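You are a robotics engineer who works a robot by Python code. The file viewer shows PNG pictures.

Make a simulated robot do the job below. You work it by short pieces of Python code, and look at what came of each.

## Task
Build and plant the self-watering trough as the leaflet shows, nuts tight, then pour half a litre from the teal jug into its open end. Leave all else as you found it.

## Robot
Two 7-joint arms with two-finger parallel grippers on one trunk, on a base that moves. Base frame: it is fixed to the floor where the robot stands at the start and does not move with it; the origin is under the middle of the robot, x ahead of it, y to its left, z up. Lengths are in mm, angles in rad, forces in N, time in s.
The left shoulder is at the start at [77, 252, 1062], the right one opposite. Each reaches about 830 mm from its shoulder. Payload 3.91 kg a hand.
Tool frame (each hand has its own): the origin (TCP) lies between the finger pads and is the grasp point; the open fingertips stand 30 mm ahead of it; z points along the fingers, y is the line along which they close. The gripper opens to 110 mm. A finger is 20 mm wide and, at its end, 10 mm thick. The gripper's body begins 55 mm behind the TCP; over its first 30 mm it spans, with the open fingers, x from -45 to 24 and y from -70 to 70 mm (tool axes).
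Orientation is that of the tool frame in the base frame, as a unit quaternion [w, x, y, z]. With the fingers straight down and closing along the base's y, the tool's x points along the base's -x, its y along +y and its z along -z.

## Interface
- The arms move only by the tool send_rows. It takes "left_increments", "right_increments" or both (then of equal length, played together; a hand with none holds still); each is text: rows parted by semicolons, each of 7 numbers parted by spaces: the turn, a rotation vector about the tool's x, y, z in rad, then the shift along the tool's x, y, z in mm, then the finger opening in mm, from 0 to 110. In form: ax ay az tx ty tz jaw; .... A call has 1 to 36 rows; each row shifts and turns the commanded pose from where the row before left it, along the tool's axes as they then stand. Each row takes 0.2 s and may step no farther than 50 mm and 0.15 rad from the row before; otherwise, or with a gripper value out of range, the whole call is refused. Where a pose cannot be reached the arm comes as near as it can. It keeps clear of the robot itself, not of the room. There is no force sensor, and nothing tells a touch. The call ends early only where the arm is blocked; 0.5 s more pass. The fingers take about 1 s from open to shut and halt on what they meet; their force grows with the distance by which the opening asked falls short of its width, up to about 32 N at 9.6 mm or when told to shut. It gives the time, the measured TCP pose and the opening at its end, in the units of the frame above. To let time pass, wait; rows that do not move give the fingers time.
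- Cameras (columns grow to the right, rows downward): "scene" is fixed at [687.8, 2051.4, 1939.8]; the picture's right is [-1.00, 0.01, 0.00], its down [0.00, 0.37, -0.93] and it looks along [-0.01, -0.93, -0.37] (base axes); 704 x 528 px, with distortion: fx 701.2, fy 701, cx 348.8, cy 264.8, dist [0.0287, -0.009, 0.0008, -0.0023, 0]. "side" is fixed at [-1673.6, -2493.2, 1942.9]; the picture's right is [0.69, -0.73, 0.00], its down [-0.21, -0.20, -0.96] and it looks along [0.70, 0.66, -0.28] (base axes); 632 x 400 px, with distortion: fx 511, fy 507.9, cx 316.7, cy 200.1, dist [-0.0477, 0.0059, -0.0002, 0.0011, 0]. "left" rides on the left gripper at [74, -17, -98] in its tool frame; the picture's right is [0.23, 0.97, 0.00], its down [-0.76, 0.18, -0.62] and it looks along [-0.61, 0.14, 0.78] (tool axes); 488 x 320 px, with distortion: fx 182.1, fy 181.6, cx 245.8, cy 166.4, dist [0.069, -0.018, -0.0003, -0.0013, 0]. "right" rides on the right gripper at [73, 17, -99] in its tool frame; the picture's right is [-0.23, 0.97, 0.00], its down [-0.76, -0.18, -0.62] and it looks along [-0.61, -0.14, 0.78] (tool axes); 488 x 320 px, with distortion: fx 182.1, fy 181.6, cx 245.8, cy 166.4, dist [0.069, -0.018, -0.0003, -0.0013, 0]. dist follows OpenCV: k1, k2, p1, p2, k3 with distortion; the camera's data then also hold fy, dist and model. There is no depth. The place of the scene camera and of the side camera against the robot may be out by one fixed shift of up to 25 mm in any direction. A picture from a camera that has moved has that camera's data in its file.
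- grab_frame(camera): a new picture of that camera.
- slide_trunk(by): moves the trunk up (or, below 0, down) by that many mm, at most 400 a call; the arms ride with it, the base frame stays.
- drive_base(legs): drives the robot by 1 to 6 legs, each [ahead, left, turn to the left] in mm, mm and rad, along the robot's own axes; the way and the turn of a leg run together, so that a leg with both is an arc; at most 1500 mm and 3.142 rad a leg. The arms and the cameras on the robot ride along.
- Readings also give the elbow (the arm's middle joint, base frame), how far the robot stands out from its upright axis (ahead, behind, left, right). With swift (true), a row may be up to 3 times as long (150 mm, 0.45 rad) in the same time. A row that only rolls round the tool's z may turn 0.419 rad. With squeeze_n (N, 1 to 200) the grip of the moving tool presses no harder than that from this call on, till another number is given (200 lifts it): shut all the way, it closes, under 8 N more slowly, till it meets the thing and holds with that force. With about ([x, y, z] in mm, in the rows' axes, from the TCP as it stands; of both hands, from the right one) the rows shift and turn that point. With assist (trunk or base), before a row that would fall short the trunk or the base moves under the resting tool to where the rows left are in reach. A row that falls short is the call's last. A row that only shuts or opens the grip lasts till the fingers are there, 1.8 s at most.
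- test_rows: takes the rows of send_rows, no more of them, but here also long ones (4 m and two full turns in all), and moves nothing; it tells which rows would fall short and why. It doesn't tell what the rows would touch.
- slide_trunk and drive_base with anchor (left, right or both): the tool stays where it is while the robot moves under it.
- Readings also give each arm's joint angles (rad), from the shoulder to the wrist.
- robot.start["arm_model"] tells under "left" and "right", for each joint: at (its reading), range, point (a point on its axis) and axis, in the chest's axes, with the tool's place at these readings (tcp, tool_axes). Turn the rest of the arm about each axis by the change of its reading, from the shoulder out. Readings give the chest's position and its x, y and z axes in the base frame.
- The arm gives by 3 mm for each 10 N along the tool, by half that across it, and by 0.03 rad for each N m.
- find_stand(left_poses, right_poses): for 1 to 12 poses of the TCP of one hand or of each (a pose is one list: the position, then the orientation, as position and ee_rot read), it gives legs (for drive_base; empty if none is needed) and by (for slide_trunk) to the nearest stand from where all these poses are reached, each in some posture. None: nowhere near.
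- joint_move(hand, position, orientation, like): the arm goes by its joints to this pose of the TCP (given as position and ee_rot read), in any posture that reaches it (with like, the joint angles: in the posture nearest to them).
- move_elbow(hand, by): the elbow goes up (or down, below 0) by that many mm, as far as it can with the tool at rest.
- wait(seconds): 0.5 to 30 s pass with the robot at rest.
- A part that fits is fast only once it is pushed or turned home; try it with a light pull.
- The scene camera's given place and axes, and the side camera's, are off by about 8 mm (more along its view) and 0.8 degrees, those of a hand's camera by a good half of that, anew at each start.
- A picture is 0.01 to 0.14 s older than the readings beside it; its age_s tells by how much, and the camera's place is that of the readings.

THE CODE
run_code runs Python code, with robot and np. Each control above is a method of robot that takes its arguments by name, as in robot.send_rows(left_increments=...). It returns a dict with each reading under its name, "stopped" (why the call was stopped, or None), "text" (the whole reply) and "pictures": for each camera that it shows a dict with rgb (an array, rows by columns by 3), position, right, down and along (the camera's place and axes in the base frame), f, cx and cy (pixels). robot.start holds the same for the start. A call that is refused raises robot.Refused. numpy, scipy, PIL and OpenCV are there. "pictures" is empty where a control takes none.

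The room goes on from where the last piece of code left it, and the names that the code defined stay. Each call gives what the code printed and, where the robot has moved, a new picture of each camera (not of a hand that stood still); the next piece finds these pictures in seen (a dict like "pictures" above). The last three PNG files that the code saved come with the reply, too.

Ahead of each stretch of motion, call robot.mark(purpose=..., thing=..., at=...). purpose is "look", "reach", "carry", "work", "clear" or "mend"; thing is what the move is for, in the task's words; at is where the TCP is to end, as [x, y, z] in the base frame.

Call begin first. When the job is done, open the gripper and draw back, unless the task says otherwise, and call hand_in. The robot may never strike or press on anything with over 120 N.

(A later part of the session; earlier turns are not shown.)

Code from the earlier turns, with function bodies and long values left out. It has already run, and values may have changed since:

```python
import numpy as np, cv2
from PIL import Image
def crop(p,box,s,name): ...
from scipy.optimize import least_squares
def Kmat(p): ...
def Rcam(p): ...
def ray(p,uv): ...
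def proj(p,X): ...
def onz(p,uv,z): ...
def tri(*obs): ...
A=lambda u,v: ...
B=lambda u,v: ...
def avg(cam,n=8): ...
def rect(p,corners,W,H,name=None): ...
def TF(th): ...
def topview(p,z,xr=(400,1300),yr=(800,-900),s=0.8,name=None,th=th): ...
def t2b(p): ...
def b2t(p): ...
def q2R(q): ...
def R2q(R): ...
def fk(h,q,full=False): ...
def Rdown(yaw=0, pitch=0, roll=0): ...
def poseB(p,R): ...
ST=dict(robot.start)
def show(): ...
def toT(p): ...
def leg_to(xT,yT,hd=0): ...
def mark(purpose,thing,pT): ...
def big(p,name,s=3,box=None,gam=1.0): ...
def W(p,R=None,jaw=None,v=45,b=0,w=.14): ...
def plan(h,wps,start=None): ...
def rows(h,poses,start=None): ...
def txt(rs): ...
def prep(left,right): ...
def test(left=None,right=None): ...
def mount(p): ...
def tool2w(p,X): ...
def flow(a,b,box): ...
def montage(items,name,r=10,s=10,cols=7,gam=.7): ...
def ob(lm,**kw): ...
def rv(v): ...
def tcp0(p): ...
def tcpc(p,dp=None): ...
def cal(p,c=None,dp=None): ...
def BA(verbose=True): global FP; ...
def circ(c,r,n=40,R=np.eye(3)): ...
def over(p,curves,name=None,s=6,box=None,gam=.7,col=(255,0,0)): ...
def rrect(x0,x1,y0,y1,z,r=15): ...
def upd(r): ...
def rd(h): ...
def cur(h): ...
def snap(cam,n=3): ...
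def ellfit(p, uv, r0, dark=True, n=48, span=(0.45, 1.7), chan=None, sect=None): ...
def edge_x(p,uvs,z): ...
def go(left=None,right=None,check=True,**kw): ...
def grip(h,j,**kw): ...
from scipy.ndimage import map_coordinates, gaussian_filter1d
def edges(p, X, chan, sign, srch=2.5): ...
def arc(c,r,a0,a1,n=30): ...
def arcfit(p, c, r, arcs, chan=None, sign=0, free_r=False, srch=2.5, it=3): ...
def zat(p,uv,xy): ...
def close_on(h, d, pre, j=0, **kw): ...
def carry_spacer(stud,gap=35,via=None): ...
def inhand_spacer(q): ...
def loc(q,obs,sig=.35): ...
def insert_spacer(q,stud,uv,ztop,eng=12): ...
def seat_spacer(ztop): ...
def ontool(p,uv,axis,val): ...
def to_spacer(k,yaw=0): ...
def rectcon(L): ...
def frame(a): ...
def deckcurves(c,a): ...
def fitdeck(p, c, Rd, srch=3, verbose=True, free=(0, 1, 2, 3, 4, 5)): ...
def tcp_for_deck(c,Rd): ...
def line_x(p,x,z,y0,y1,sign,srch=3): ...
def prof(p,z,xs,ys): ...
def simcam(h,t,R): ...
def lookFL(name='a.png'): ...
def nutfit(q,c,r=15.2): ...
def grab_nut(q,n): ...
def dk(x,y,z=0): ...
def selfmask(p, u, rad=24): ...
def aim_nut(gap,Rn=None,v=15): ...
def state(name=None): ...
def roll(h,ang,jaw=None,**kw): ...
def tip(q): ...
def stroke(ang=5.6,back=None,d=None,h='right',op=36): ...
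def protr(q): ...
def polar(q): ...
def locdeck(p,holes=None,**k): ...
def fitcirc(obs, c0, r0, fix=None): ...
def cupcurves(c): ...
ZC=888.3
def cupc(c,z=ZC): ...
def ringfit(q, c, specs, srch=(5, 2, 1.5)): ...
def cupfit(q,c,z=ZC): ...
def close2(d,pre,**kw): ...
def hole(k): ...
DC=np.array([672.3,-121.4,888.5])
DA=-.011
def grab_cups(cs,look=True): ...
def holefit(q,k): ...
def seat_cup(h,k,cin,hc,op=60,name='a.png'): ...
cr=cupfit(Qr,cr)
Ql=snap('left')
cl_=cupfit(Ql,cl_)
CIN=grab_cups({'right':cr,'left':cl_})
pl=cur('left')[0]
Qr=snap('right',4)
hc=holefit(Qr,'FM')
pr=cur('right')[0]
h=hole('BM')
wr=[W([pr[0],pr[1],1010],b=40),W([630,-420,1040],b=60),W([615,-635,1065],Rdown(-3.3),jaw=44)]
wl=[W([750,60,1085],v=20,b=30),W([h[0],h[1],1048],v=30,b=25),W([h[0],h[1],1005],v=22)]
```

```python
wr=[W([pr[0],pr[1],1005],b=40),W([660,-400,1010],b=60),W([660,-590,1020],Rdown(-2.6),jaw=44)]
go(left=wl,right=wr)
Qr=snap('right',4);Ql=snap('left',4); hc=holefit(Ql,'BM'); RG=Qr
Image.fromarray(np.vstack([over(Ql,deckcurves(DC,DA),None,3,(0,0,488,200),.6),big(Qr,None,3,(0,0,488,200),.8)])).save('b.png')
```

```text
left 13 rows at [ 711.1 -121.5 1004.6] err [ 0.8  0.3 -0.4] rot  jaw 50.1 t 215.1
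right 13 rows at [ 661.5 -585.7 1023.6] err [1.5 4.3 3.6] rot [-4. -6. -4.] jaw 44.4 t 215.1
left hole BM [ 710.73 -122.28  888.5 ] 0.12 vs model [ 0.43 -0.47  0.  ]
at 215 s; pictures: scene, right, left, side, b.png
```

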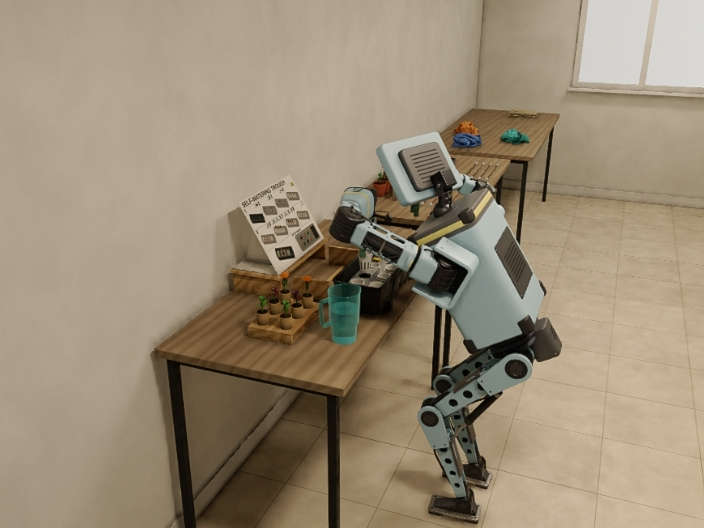

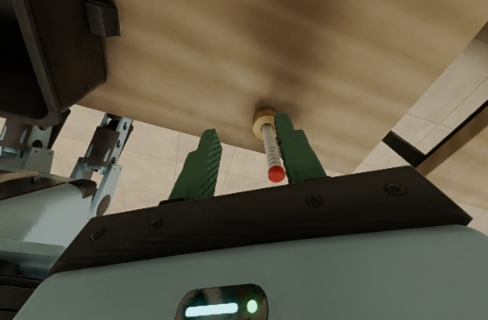

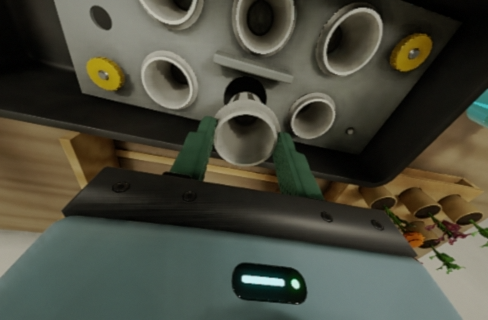

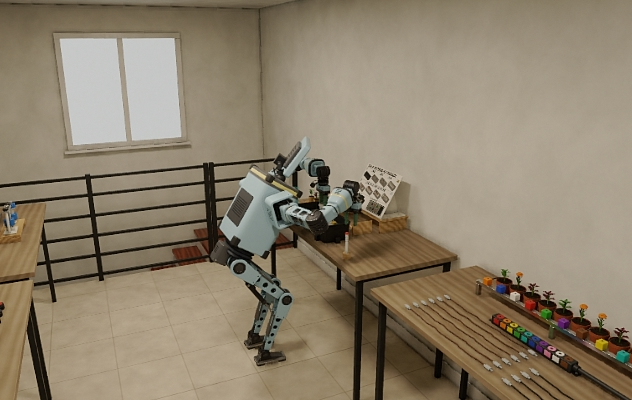

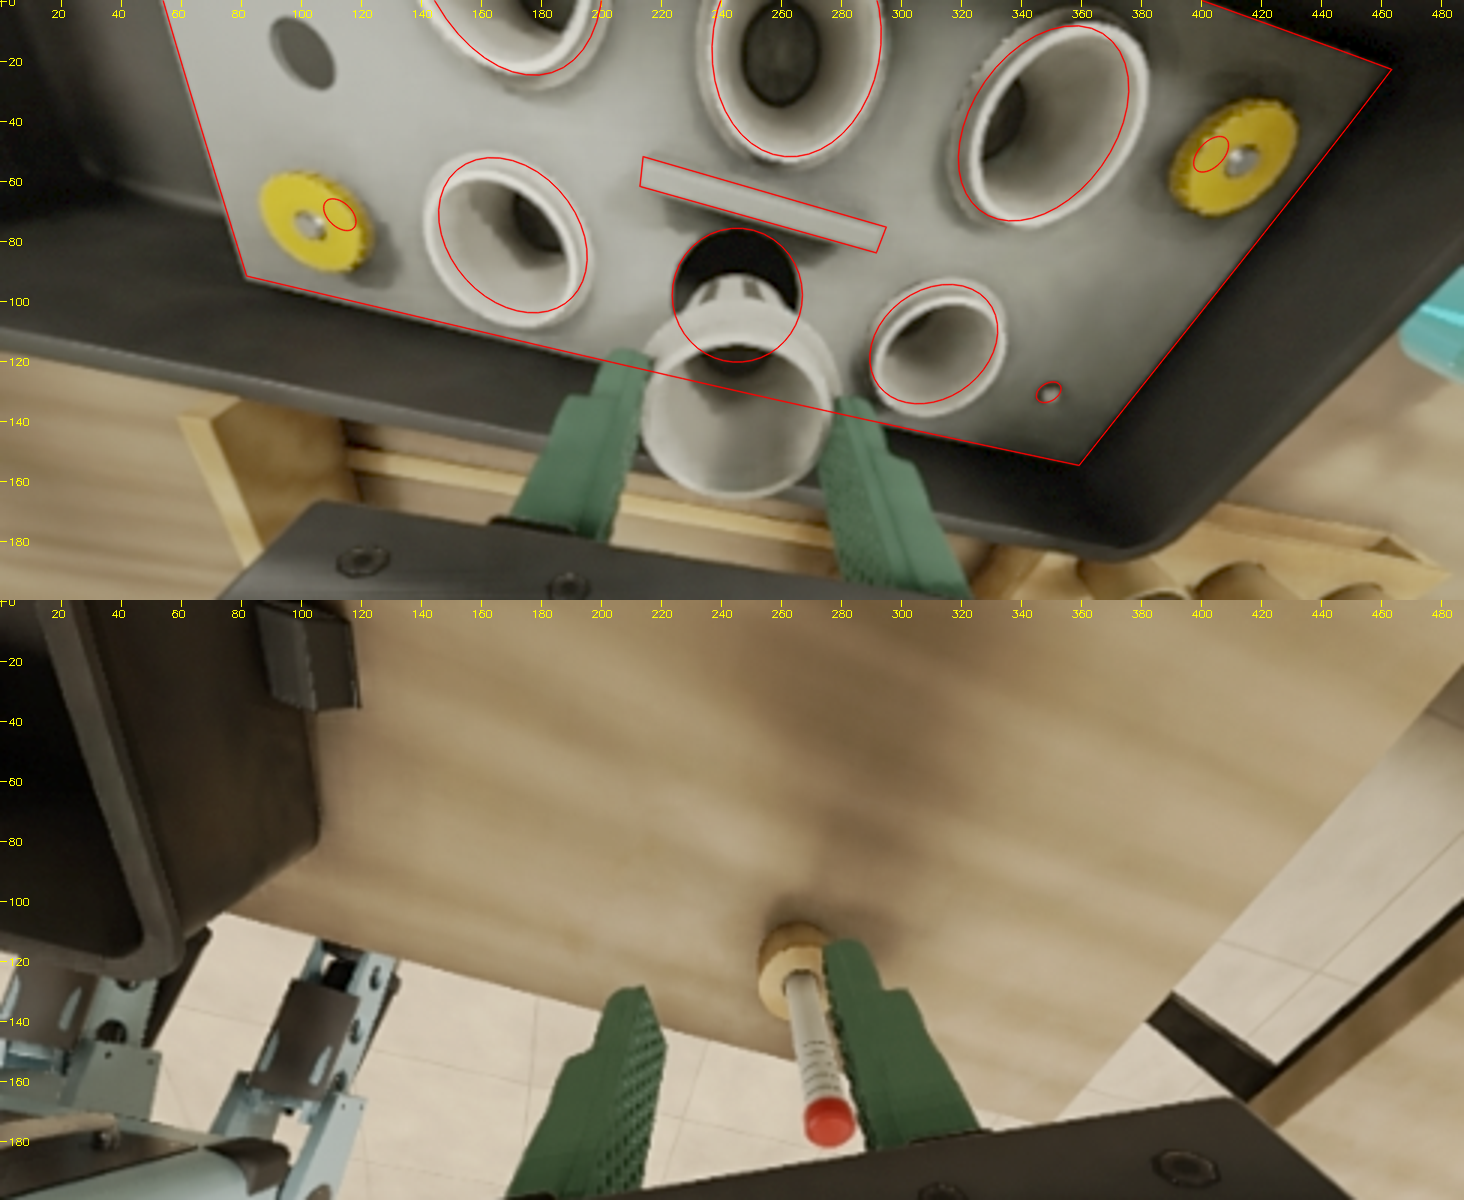

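```python
seat_cup('left','BM',CIN['left'],hc)
PL={k:np.array([x,y,902.3]) for k,(x,y) in dict(oF=(826.3,145.8),oB=(912.2,146.2),pF=(826,230.4),pB=(912,230.6),gF=(825.7,315.2),gB=(911.8,315.4)).items()}
YP=-np.pi/2
pl=cur('left')[0]; c=PL['pF']
mark('reach','purple plant',[c[0],c[1],921])
go(left=[W([pl[0],pl[1],1030],b=50),W([c[0],c[1],1030],Rdown(YP),jaw=60,b=15),W([c[0],c[1],1000],v=30)])
Ql=snap('left',4)
def potc(c): return [circ(c,19.7),circ(c-[0,0,46],19.7)]
over(Ql,sum([potc(c) for c in PL.values()],[]),'b.png',4.5,(130,0,470,200),.6)
```

```text
left 5 rows at [ 709.6 -120.4  923. ] err [-1.   1.4  0.6] rot  jaw 49.8 t 216.4
left jaw 60.0 [ 710.4 -120.6  919.9]
left cup [ 709.85 -121.89  902.3 ] 0.34 tool [ 0.47 -0.7  18.4 ]
seated off [-0.88  0.39 13.8 ]
left 15 rows at [ 825.   229.4 1002.1] err [-1.  -1.   2.1] rot [-1. -2.  1.] jaw 60.0 t 220.5
at 220 s; pictures: scene, left, side, a.png, b.png
```

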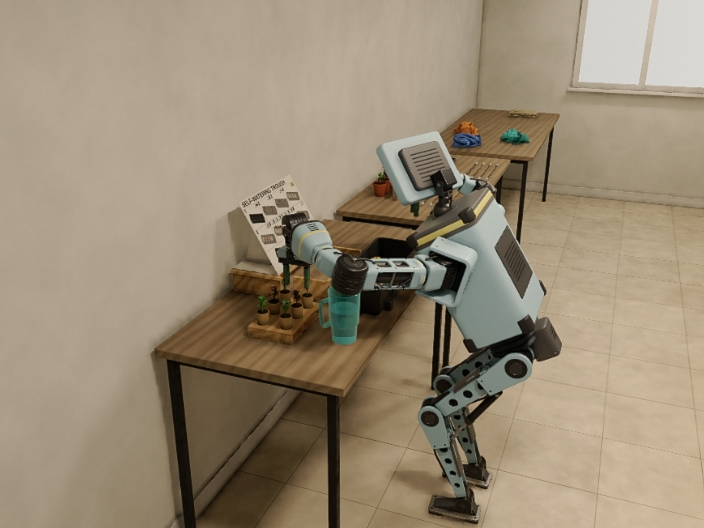

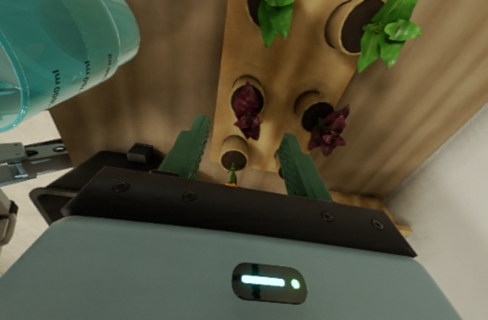

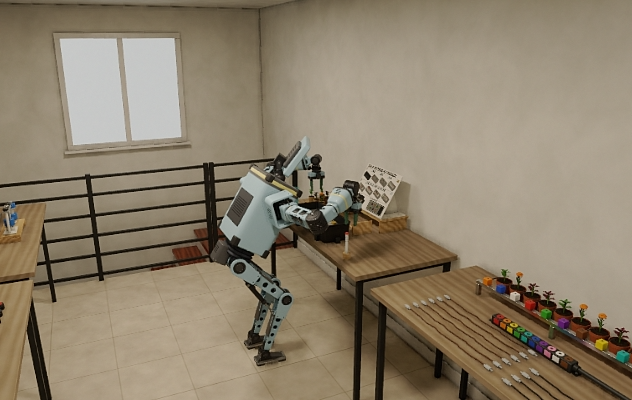

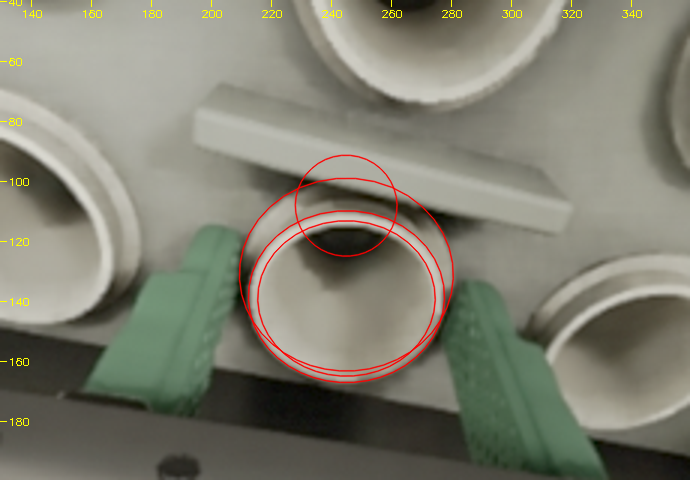

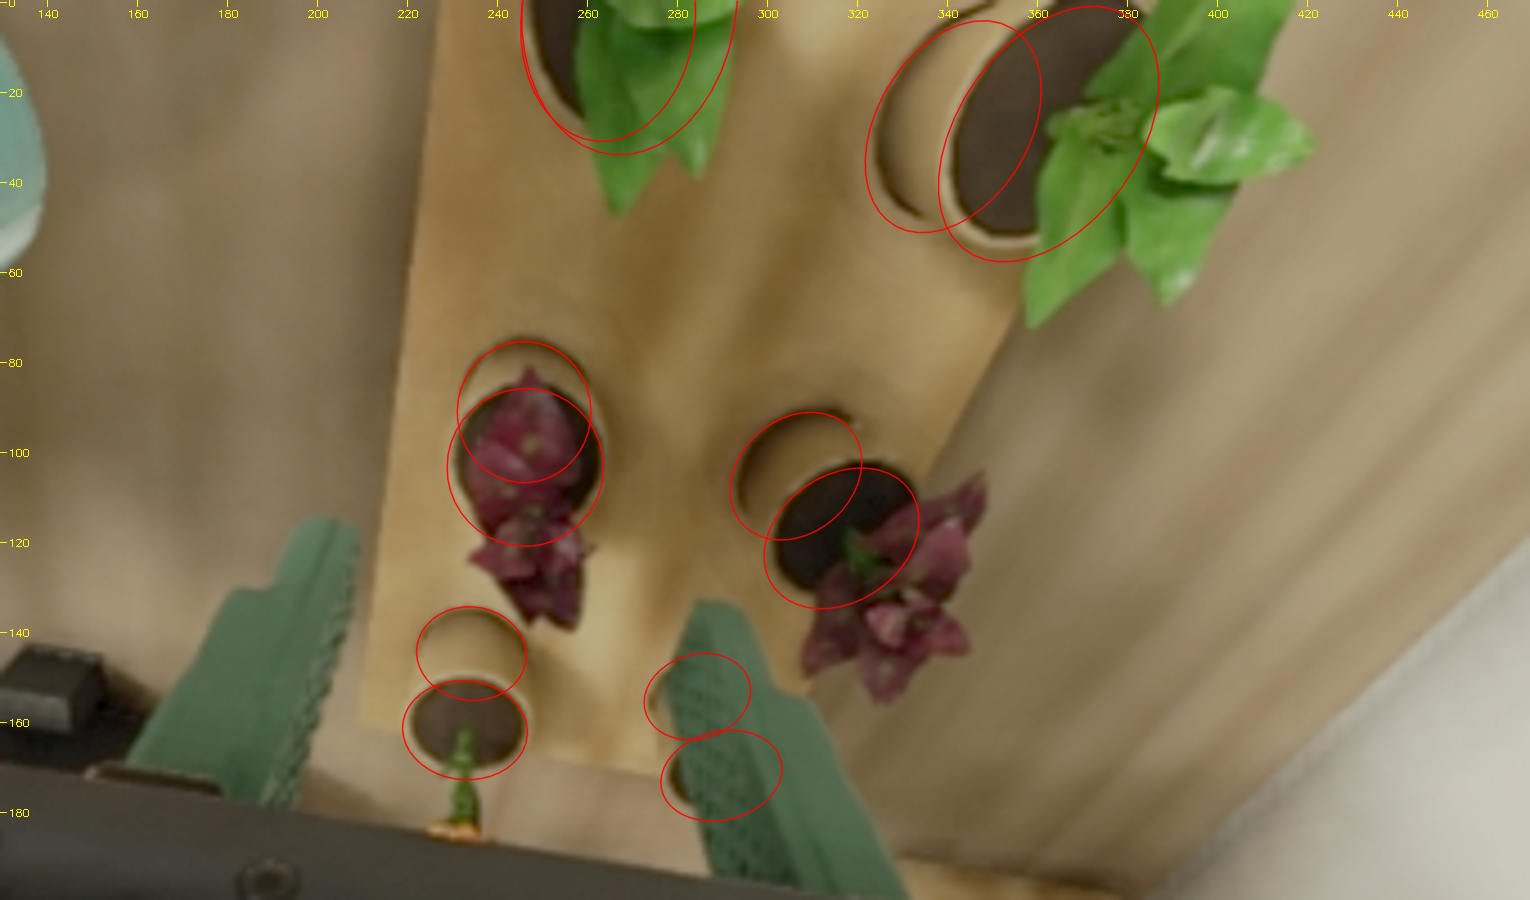

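```python
def soilfit(q,c,r=17.7):
    cq=cal(q); cam=cq['position']; c=np.array(c,float); im=q['rgb'].astype(float)
    for sr in(5,2.5,1.5):
        X=arc(c,r,0,356,90); u=proj(cq,X); t=u[13]-u[11]; out=np.sign(np.dot([t[1],-t[0]],u[12]-proj(cq,c)[0]))
        E,w=edges(q,X,[.6,.4,0],out,sr); nrm=E-proj(cq,c)[0]; nrm/=np.linalg.norm(nrm,axis=1)[:,None]
        col=lambda P:np.stack([map_coordinates(im[...,k],[P[:,1],P[:,0]],order=1,mode='nearest') for k in range(3)],1)
        ci,co=col(E-2*nrm),col(E+1.2*nrm)
        ok=(np.abs(ci[:,0]-ci[:,1])<.3*ci[:,0]+4)&(ci[:,1]<=ci[:,0]+1)&(co[:,0]>co[:,1])&(co[:,1]>co[:,2]+5)&(co[:,1]>.68*co[:,0])&(co[:,0]>1.35*ci[:,0])
        P_=np.array([onz(cq,e,c[2])[:2] for e in E[ok]])
        if len(P_)<8: print('few edge points'); break
        s=least_squares(lambda x:np.r_[np.linalg.norm(P_-x,axis=1)-r,(x-c[:2])*.05],c[:2],loss='cauchy',f_scale=.5); c[:2]=s.x
    t,R=tcpc(q); print('pot',c,'n',ok.sum(),'res',np.median(np.abs(s.fun[:-2])).round(2),'tool',R.T@(c-t)); return c
for k in('oF','pB','gB'): soilfit(Ql,PL[k])
c=soilfit(Ql,PL['pF'])
go(left=[W([c[0],c[1],950],v=30,b=10),W([c[0],c[1],922],v=20)]);show()
Ql=snap('left',4); c=soilfit(Ql,c)
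over(Ql,potc(c)+[circ(c,17.7)],'b.png',6,(170,70,330,200),.55)
```

```text
pot [826.44 148.91 902.3 ] n 82 res 0.43 tool [-80.82   0.92 100.61]
pot [910.92 234.2  902.3 ] n 56 res 0.32 tool [  4.24  85.63 100.67]
pot [910.08 317.9  902.3 ] n 48 res 0.24 tool [ 87.94  85.03 100.57]
pot [826.2  233.96 902.3 ] n 41 res 0.36 tool [  4.23   0.92 100.51]
left 4 rows at [827.5 234.5 922.2] err [1.3 0.6 0.2] rot  jaw 60.0 t 221.8
left [827.5 234.5 922.2] z [ 0. -0. -1.] y [1. 0. 0.] jaw 60.0 q [2.262, 0.988, -1.604, 1.653, 1.648, -1.637, -0.906] elb [ 567.  400. 1089.]
right [ 661.3 -585.8 1023.8] z [ 0.01 -0.   -1.  ] y [ 0.51 -0.86  0.01] jaw 44.4 q [2.368, 1.524, -1.33, 1.988, -1.361, 1.991, -0.026] elb [ 403. -697. 1083.]
base [ 288.3 -113.9    0. ] -0.003 chest [ 345. -114. 1074.] t 221.8
pot [825.84 234.34 902.3 ] n 46 res 0.22 tool [ 0.38 -1.33 20.27]
at 222 s; pictures: scene, left, side, b.png
```

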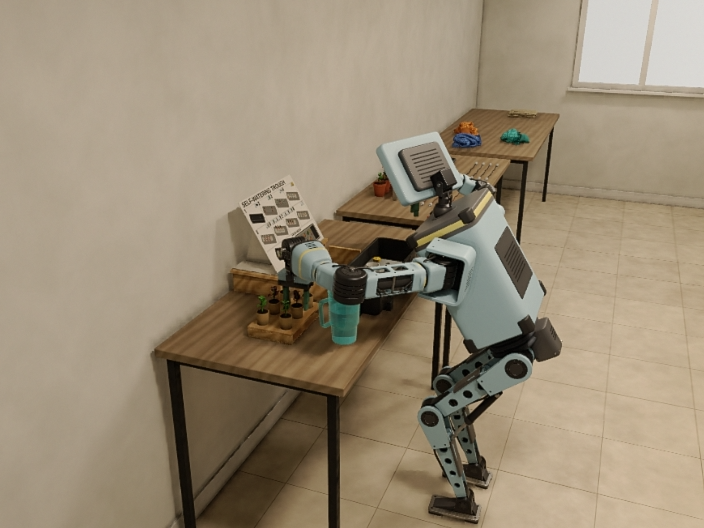

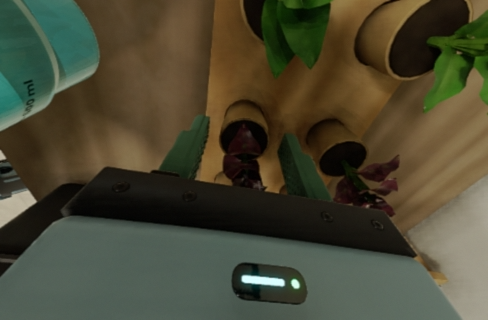

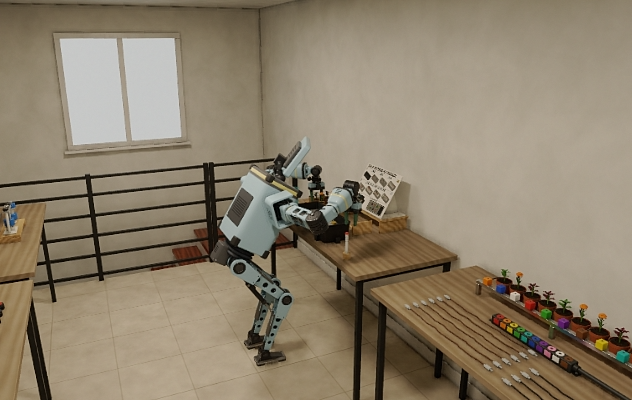

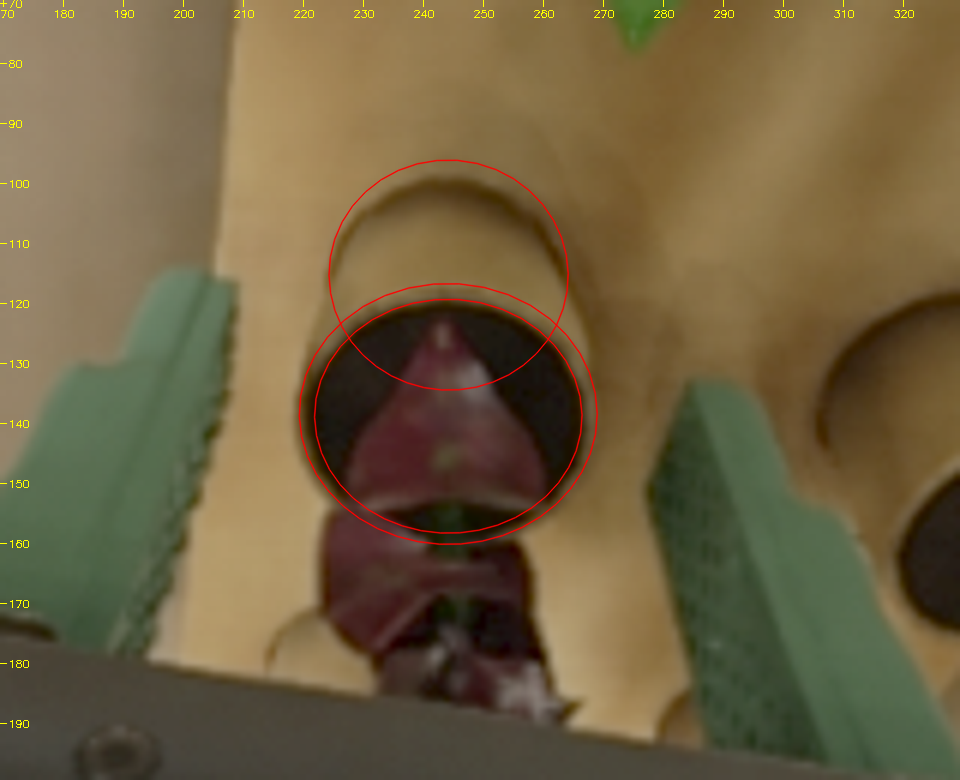

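```python
def take_plant(c,k,zoff=19.):
    d=np.r_[c[:2],902.3+zoff]-cur('left')[0]; assert np.abs(d).max()<7,d
    close2({'left':d},50,squeeze_n=11)
    q=snap('left'); c=soilfit(q,c); t,R=tcpc(q); cin=R.T@(c-t); h=hole(k)
    assert 33<ST['left_opening']<42
    mark('carry','plant',[h[0],h[1],935])
    go(left=[W(t+[0,0,50],v=22,b=10),W([t[0],t[1],1088],b=30),W([h[0],h[1],1085],Rdown(YP),b=35),W([h[0],h[1],1025],v=30)])
    return q,cin,snap('left',4)
q0,cin,Ql=take_plant(c,'BL')
S9=snap('scene',5);D9=snap('side',5)
over(Ql,cupc(hole('BL'),902.3)[1:],'a.png',7,(185,50,315,190),.55)
t=tcpc(Ql)[0]
u=proj(cal(S9),t)[0].astype(int);v=proj(cal(D9),t)[0].astype(int)
Image.fromarray(np.hstack([big(S9,None,10,(u[0]-30,u[1]-25,u[0]+30,u[1]+45),.7),big(D9,None,10,(v[0]-30,v[1]-25,v[0]+30,v[1]+45),.7)])).save('b.png')
```

```text
left jaw 40.3 [826.5 234.7 921. ]
pot [827.12 234.06 902.3 ] n 44 res 0.33 tool [-0.77  0.21 18.41]
left 13 rows at [ 709.3  -37.4 1024.6] err [-2.  -0.5 -0.4] rot [ 1. -3.  2.] jaw 40.3 t 226.6
at 227 s; pictures: scene, left, side, a.png, b.png
```

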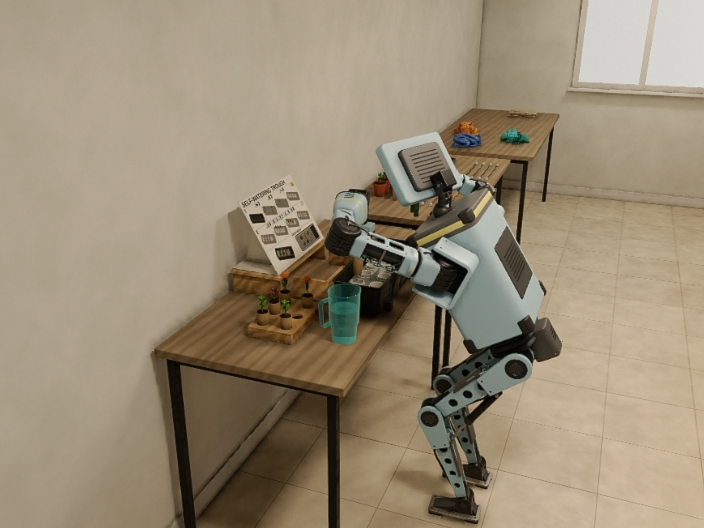

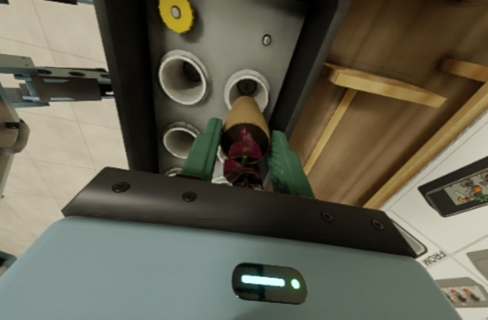

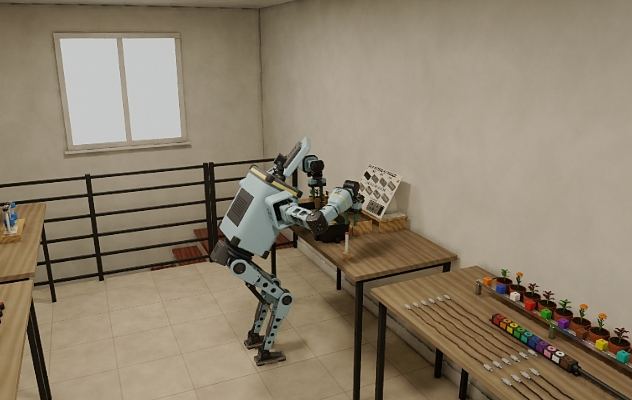

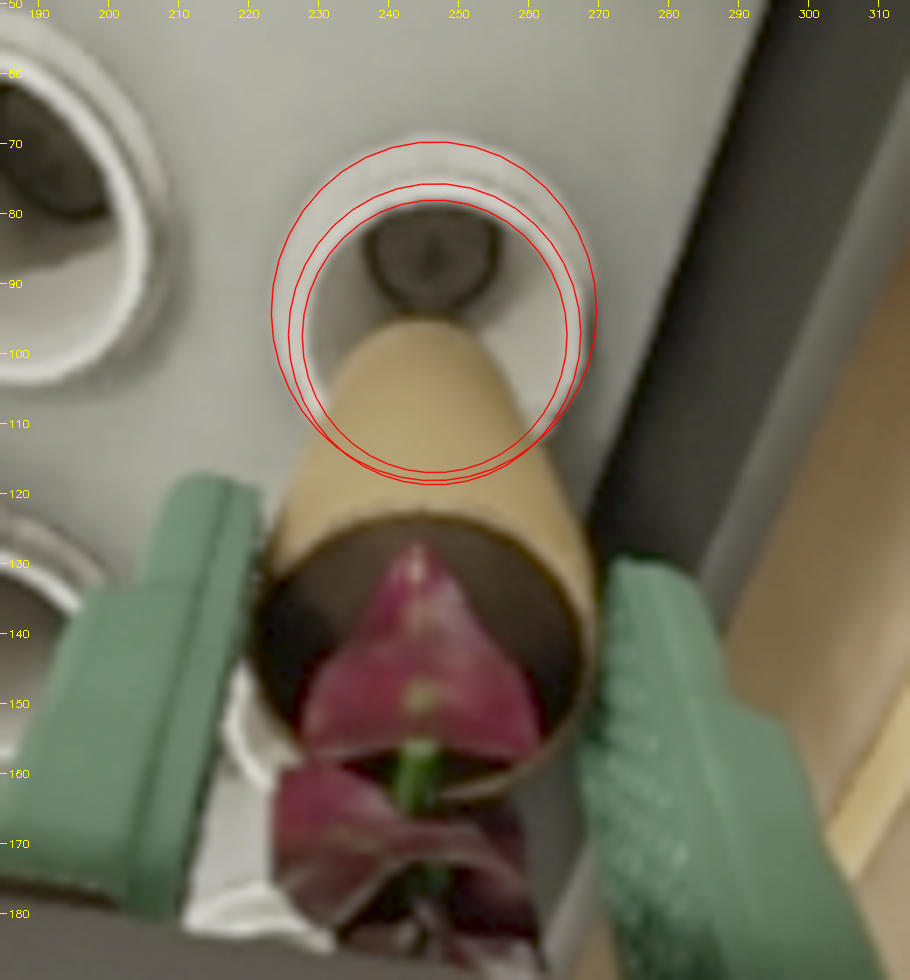

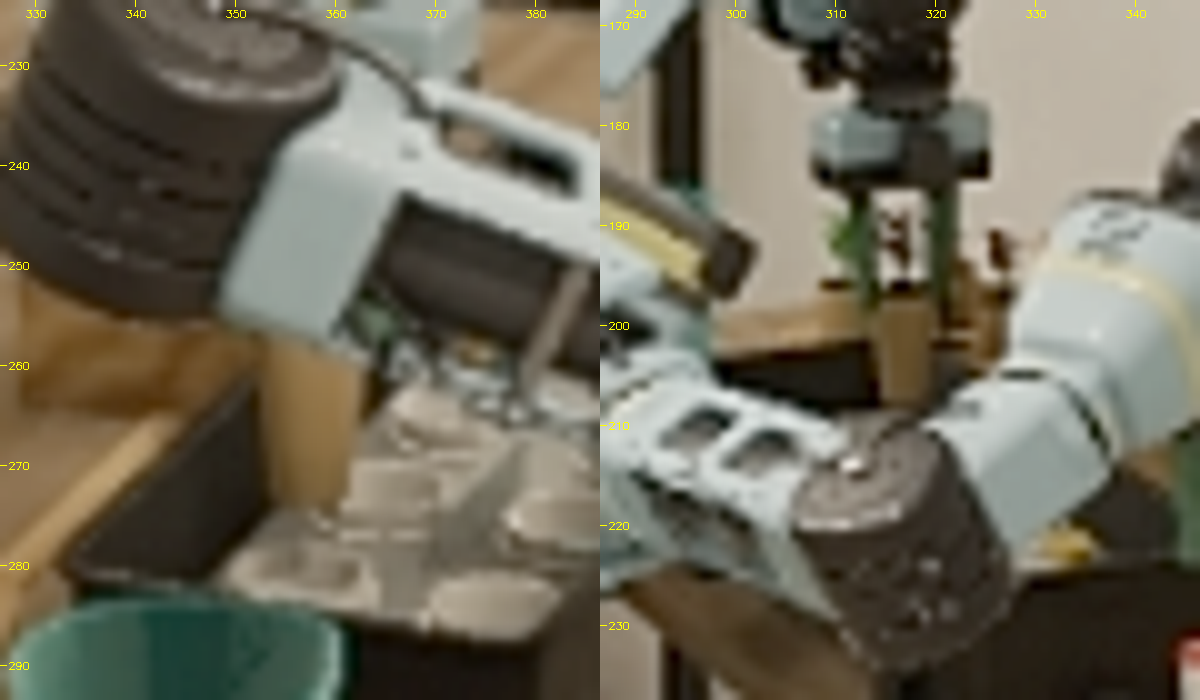

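```python
show()
```

```text
left [ 709.3  -36.7 1024.5] z [ 0.  0. -1.] y [1. 0. 0.] jaw 40.3 q [2.539, 0.476, -1.56, 1.918, 1.974, -1.628, -0.113] elb [ 643.  263. 1186.]
right [ 661.7 -585.4 1023.6] z [ 0.01 -0.   -1.  ] y [ 0.51 -0.86  0.01] jaw 44.4 q [2.367, 1.522, -1.325, 1.988, -1.361, 1.995, -0.024] elb [ 405. -695. 1080.]
base [ 288.3 -113.9    0. ] -0.003 chest [ 345. -113. 1073.] t 226.6
at 227 s; pictures: none, as the robot has not moved
```

```python
t,R=tcpc(Ql); top=t+R@cin; print(t,top,hole('BL'))
h=hole('BL')
over(Ql,[circ(top,19.7),circ(top-[0,0,75],13),circ(top-[0,0,46],19.7)]+cupc(h),'a.png',6,(170,40,330,220))
over(S9,[circ(top,19.7),circ(top-[0,0,75],13)]+cupc(h),'b.png',10,(315,215,405,310))
print(zat(S9,(357,274.5),top))
```

```text
[ 709.34  -36.71 1024.53] [ 709.61  -37.48 1006.11] [711.23 -36.82 888.5 ]
[710.07 -37.31 924.2 ]
at 227 s; pictures: a.png, b.png
```

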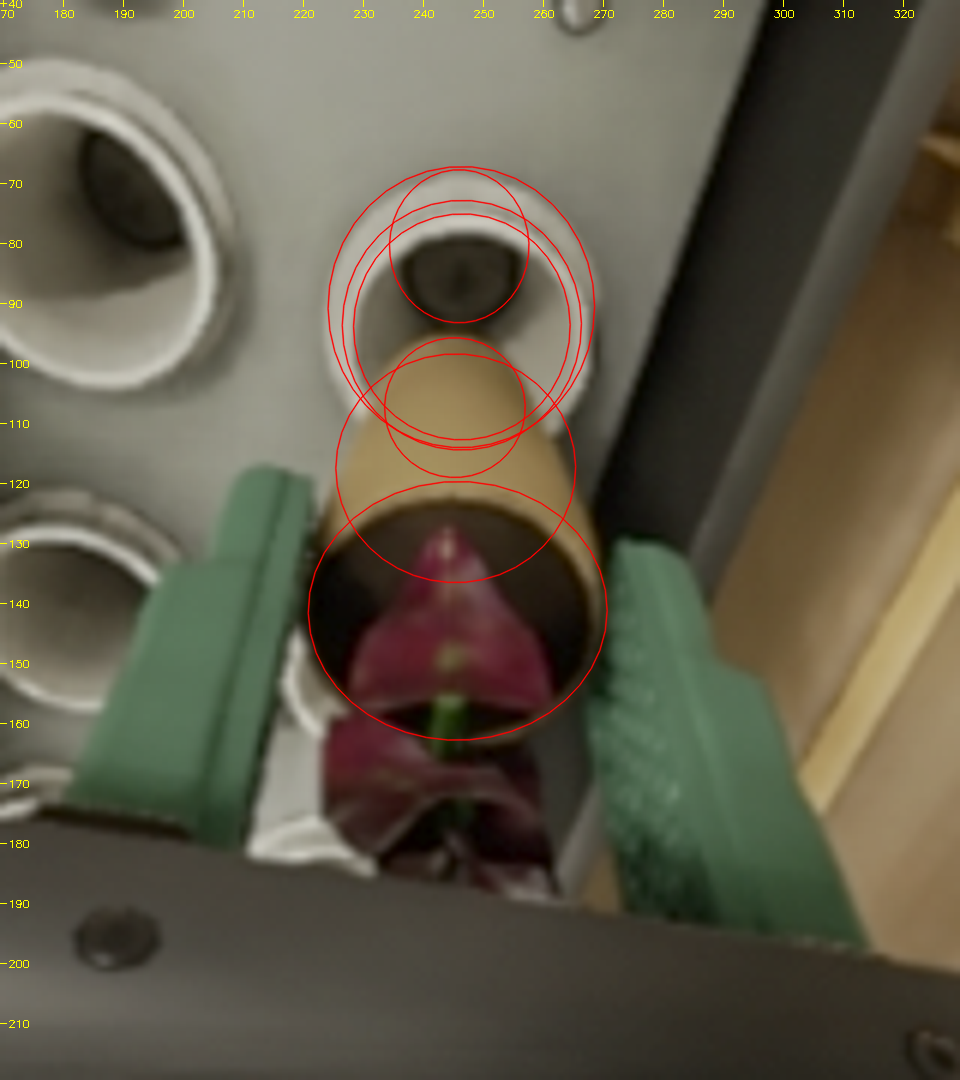

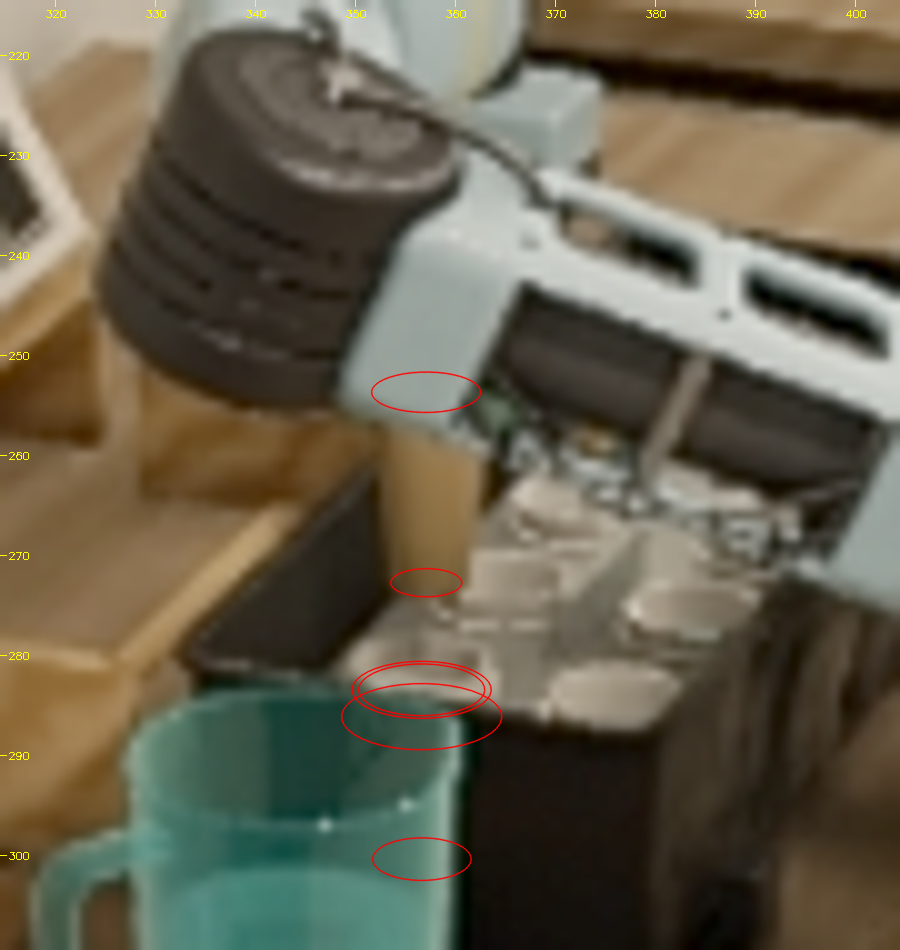

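```python
print(ZC); o=cupfit(Ql,h)
over(Ql,[circ(top,19.7),circ(top-[0,0,76],13)]+cupc(o)+cupc(hole('FL'))+cupc(hole('BM'))+cupc(hole('FM')),'a.png',6,(130,40,330,220))
```

```text
888.3
left cup [712.22 -39.12 888.3 ] 0.36 tool [ -2.42   2.42 136.23]
at 227 s; pictures: a.png
```

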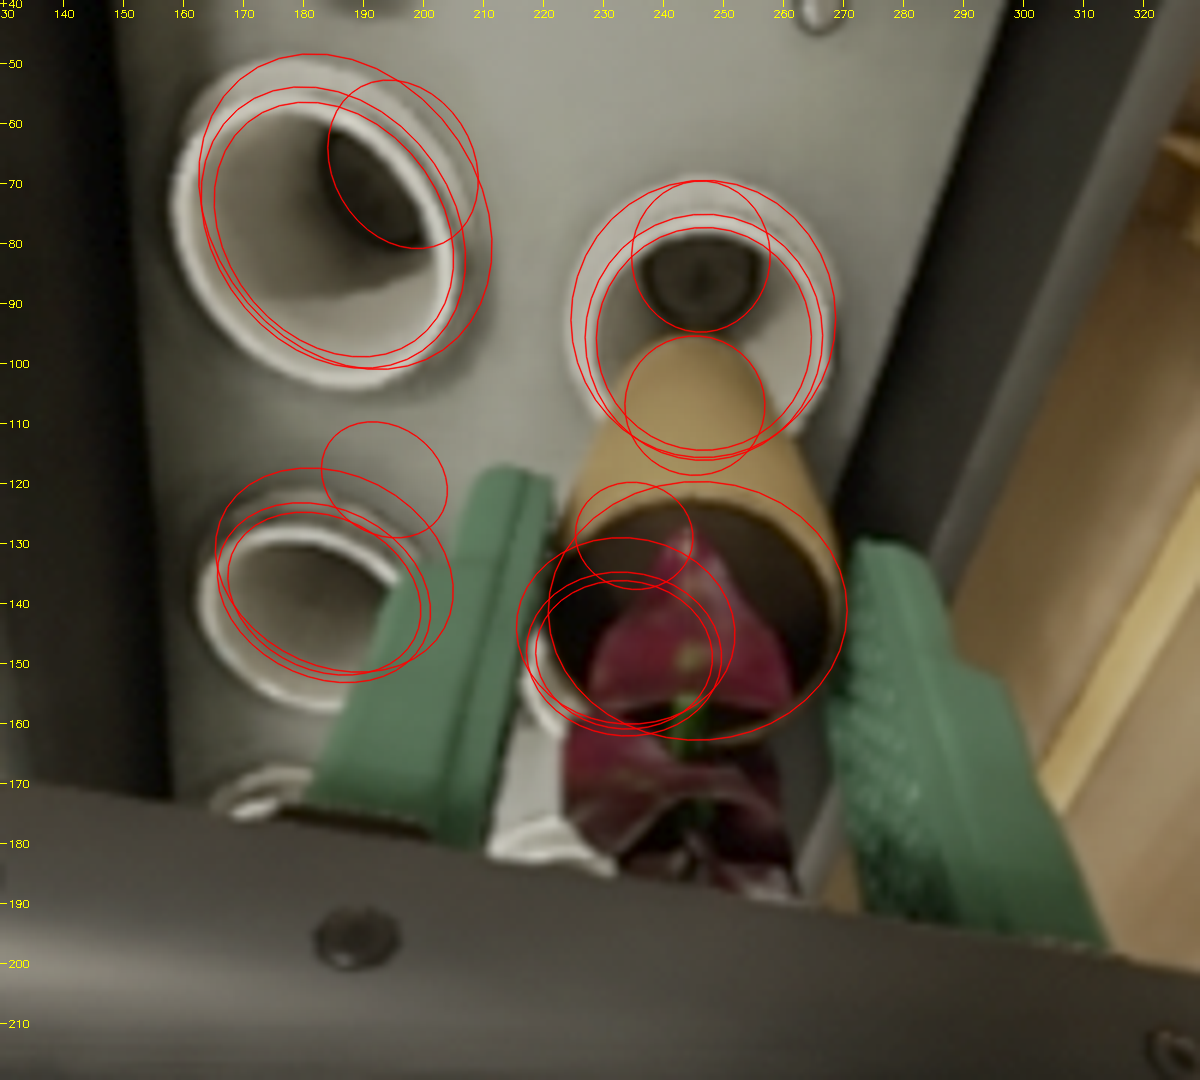

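```python
o=cupfit(Ql,h,902.3)
for k in('FL',): print(k,hole(k)); cupfit(Ql,hole(k),902.3)
over(Ql,[circ(top,19.7),circ(top-[0,0,76],13)]+cupc(o,902.3)+cupc(hole('FL'),902.3)+cupc(hole('BM'),902.3)+cupc(hole('FM'),902.3),'a.png',6,(130,40,330,220))
print(PL)
```

```text
left cup [711.69 -36.03 902.3 ] 0.33 tool [  0.67   1.95 122.23]
FL [635.24 -35.99 888.5 ]
left cup [634.84 -35.14 902.3 ] 0.1 tool [  1.8  -74.89 121.98]
{'oF': array([826.3, 145.8, 902.3]), 'oB': array([912.2, 146.2, 902.3]), 'pF': array([826. , 230.4, 902.3]), 'pB': array([912. , 230.6, 902.3]), 'gF': array([825.7, 315.2, 902.3]), 'gB': array([911.8, 315.4, 902.3])}
at 227 s; pictures: a.png
```

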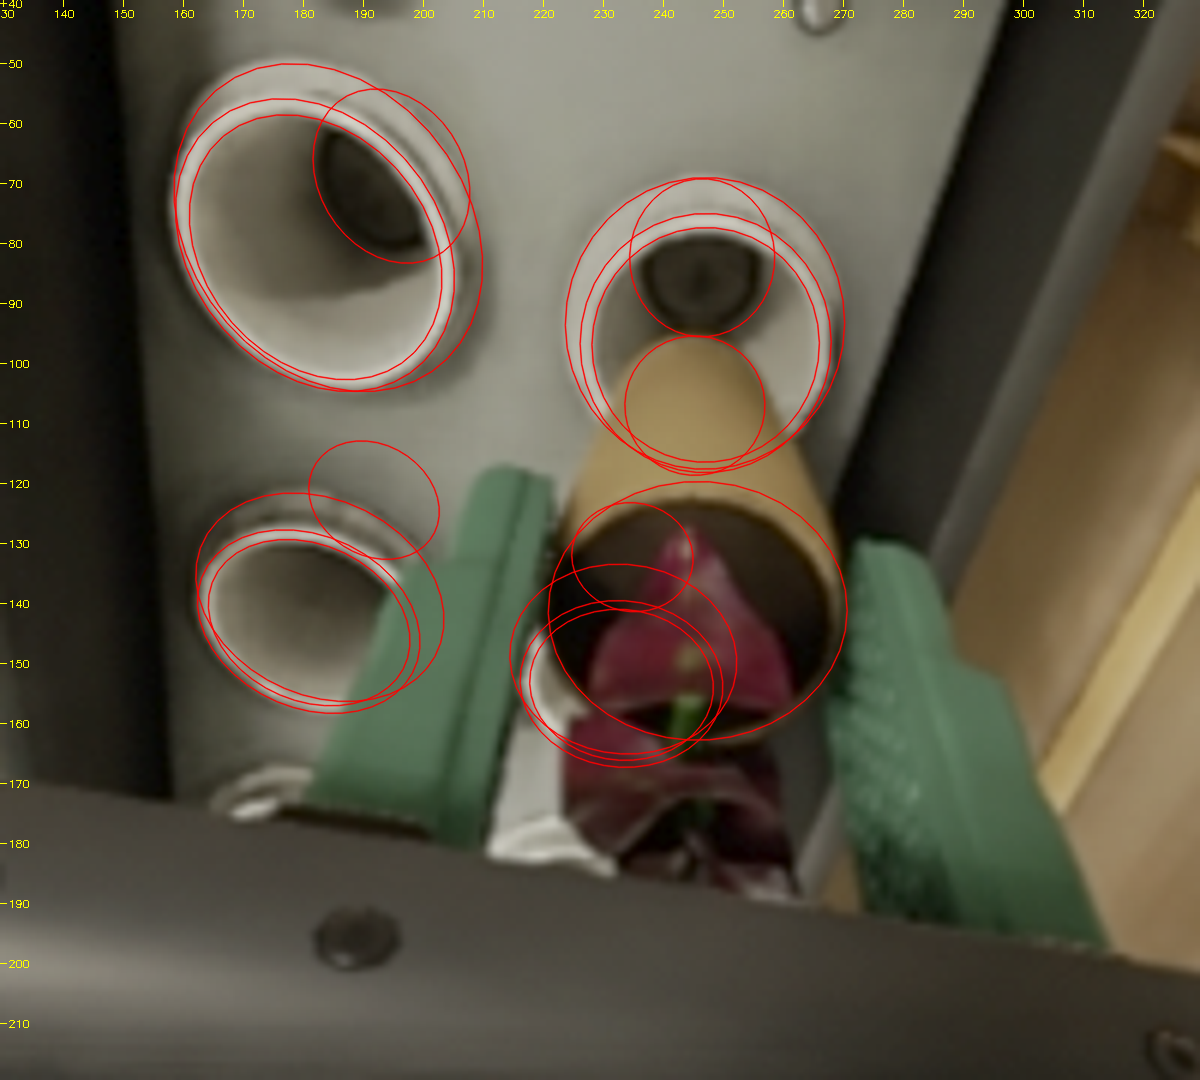

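```python
def lower_plant(o,cin,z=934.):
    R=Rdown(YP); d=R@cin; p=np.r_[o[:2]-d[:2],z]
    t=cur('left')[0]
    go(left=[W([p[0],p[1],995],R,v=25,b=5),W(p+[0,0,14],v=25),W(p,v=10)])
    q=snap('left',3); t,R=tcpc(q); top=t+R@cin
    print('top',top.round(1),'cup',o.round(1))
    return q,top
mark('carry','plant',[711.4,-35.3,934])
q,top=lower_plant(o,cin)
over(q,[circ(top,19.7)]+cupc(o,902.3)[1:]+cupc(hole('FL'),902.3)[1:],'a.png',5,(130,40,330,220))
```

```text
left 6 rows at [711.9 -35.4 934.4] err [ 0.4 -0.2  0.4] rot [-4.  8. -9.] jaw 40.3 t 228.4
top [711.7 -36.1 915.8] cup [711.7 -36.  902.3]
at 228 s; pictures: scene, left, side, a.png
```

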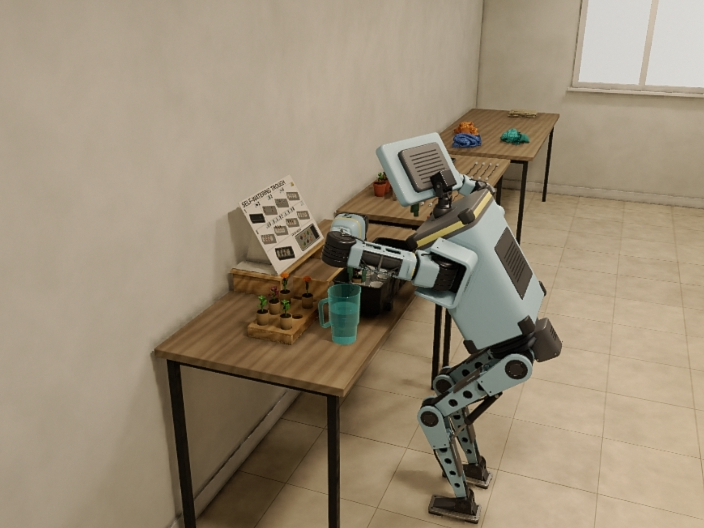

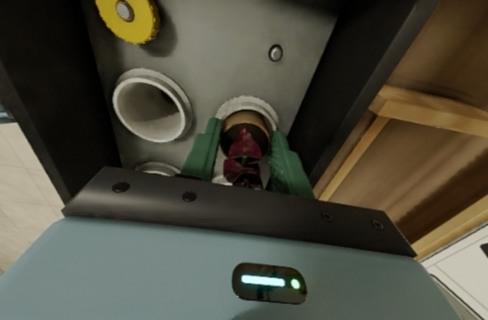

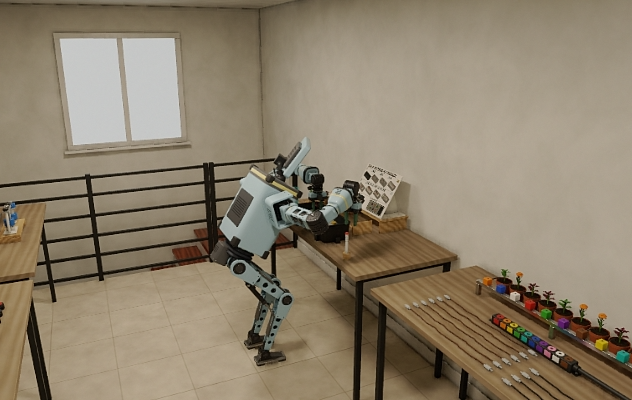

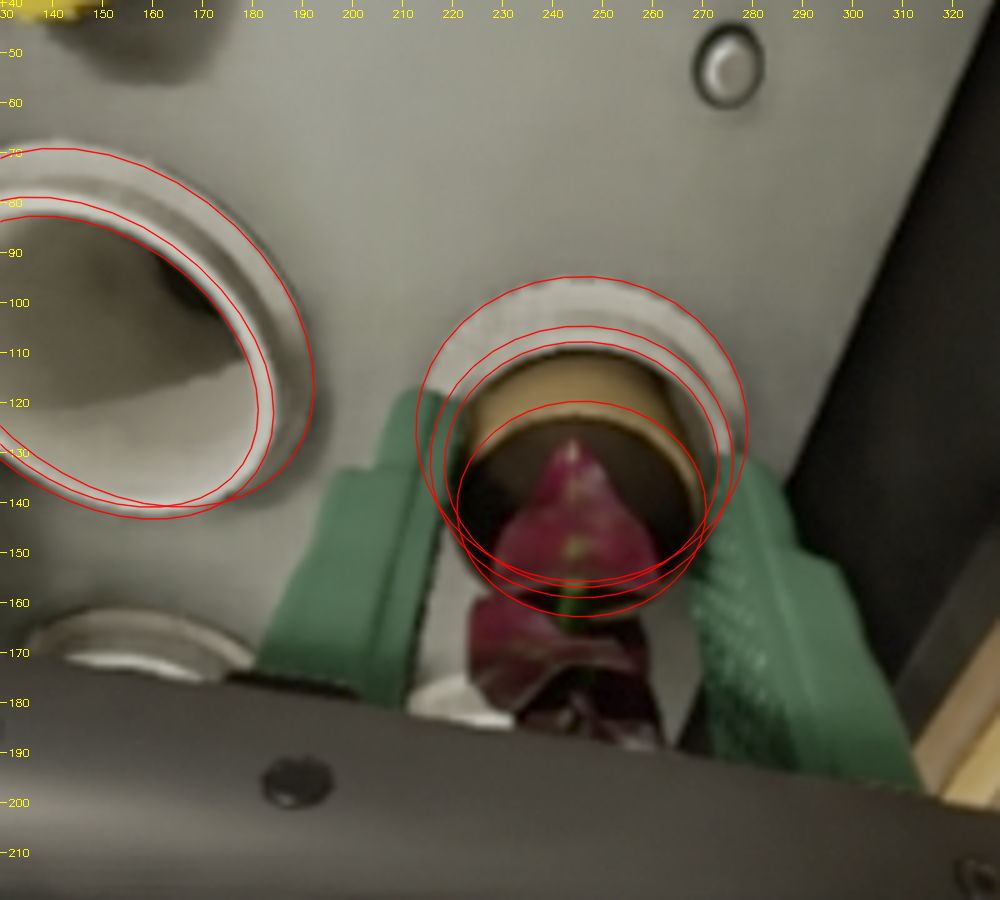

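```python
mark('clear','plant',[711.7,-36,1030])
grip('left',50)
q2=snap('left',3)
c=soilfit(q2,top)
over(q2,[circ(top,19.7),circ(top-[0,0,4],19.7)]+cupc(o,902.3)[1:],'a.png',6,(180,70,320,200))
```

```text
left jaw 50.4 [711.9 -35.4 934.5]
pot [711.   -35.43 915.82] n 62 res 0.19 tool [-0.1  -0.68 18.52]
at 229 s; pictures: scene, left, side, a.png
```

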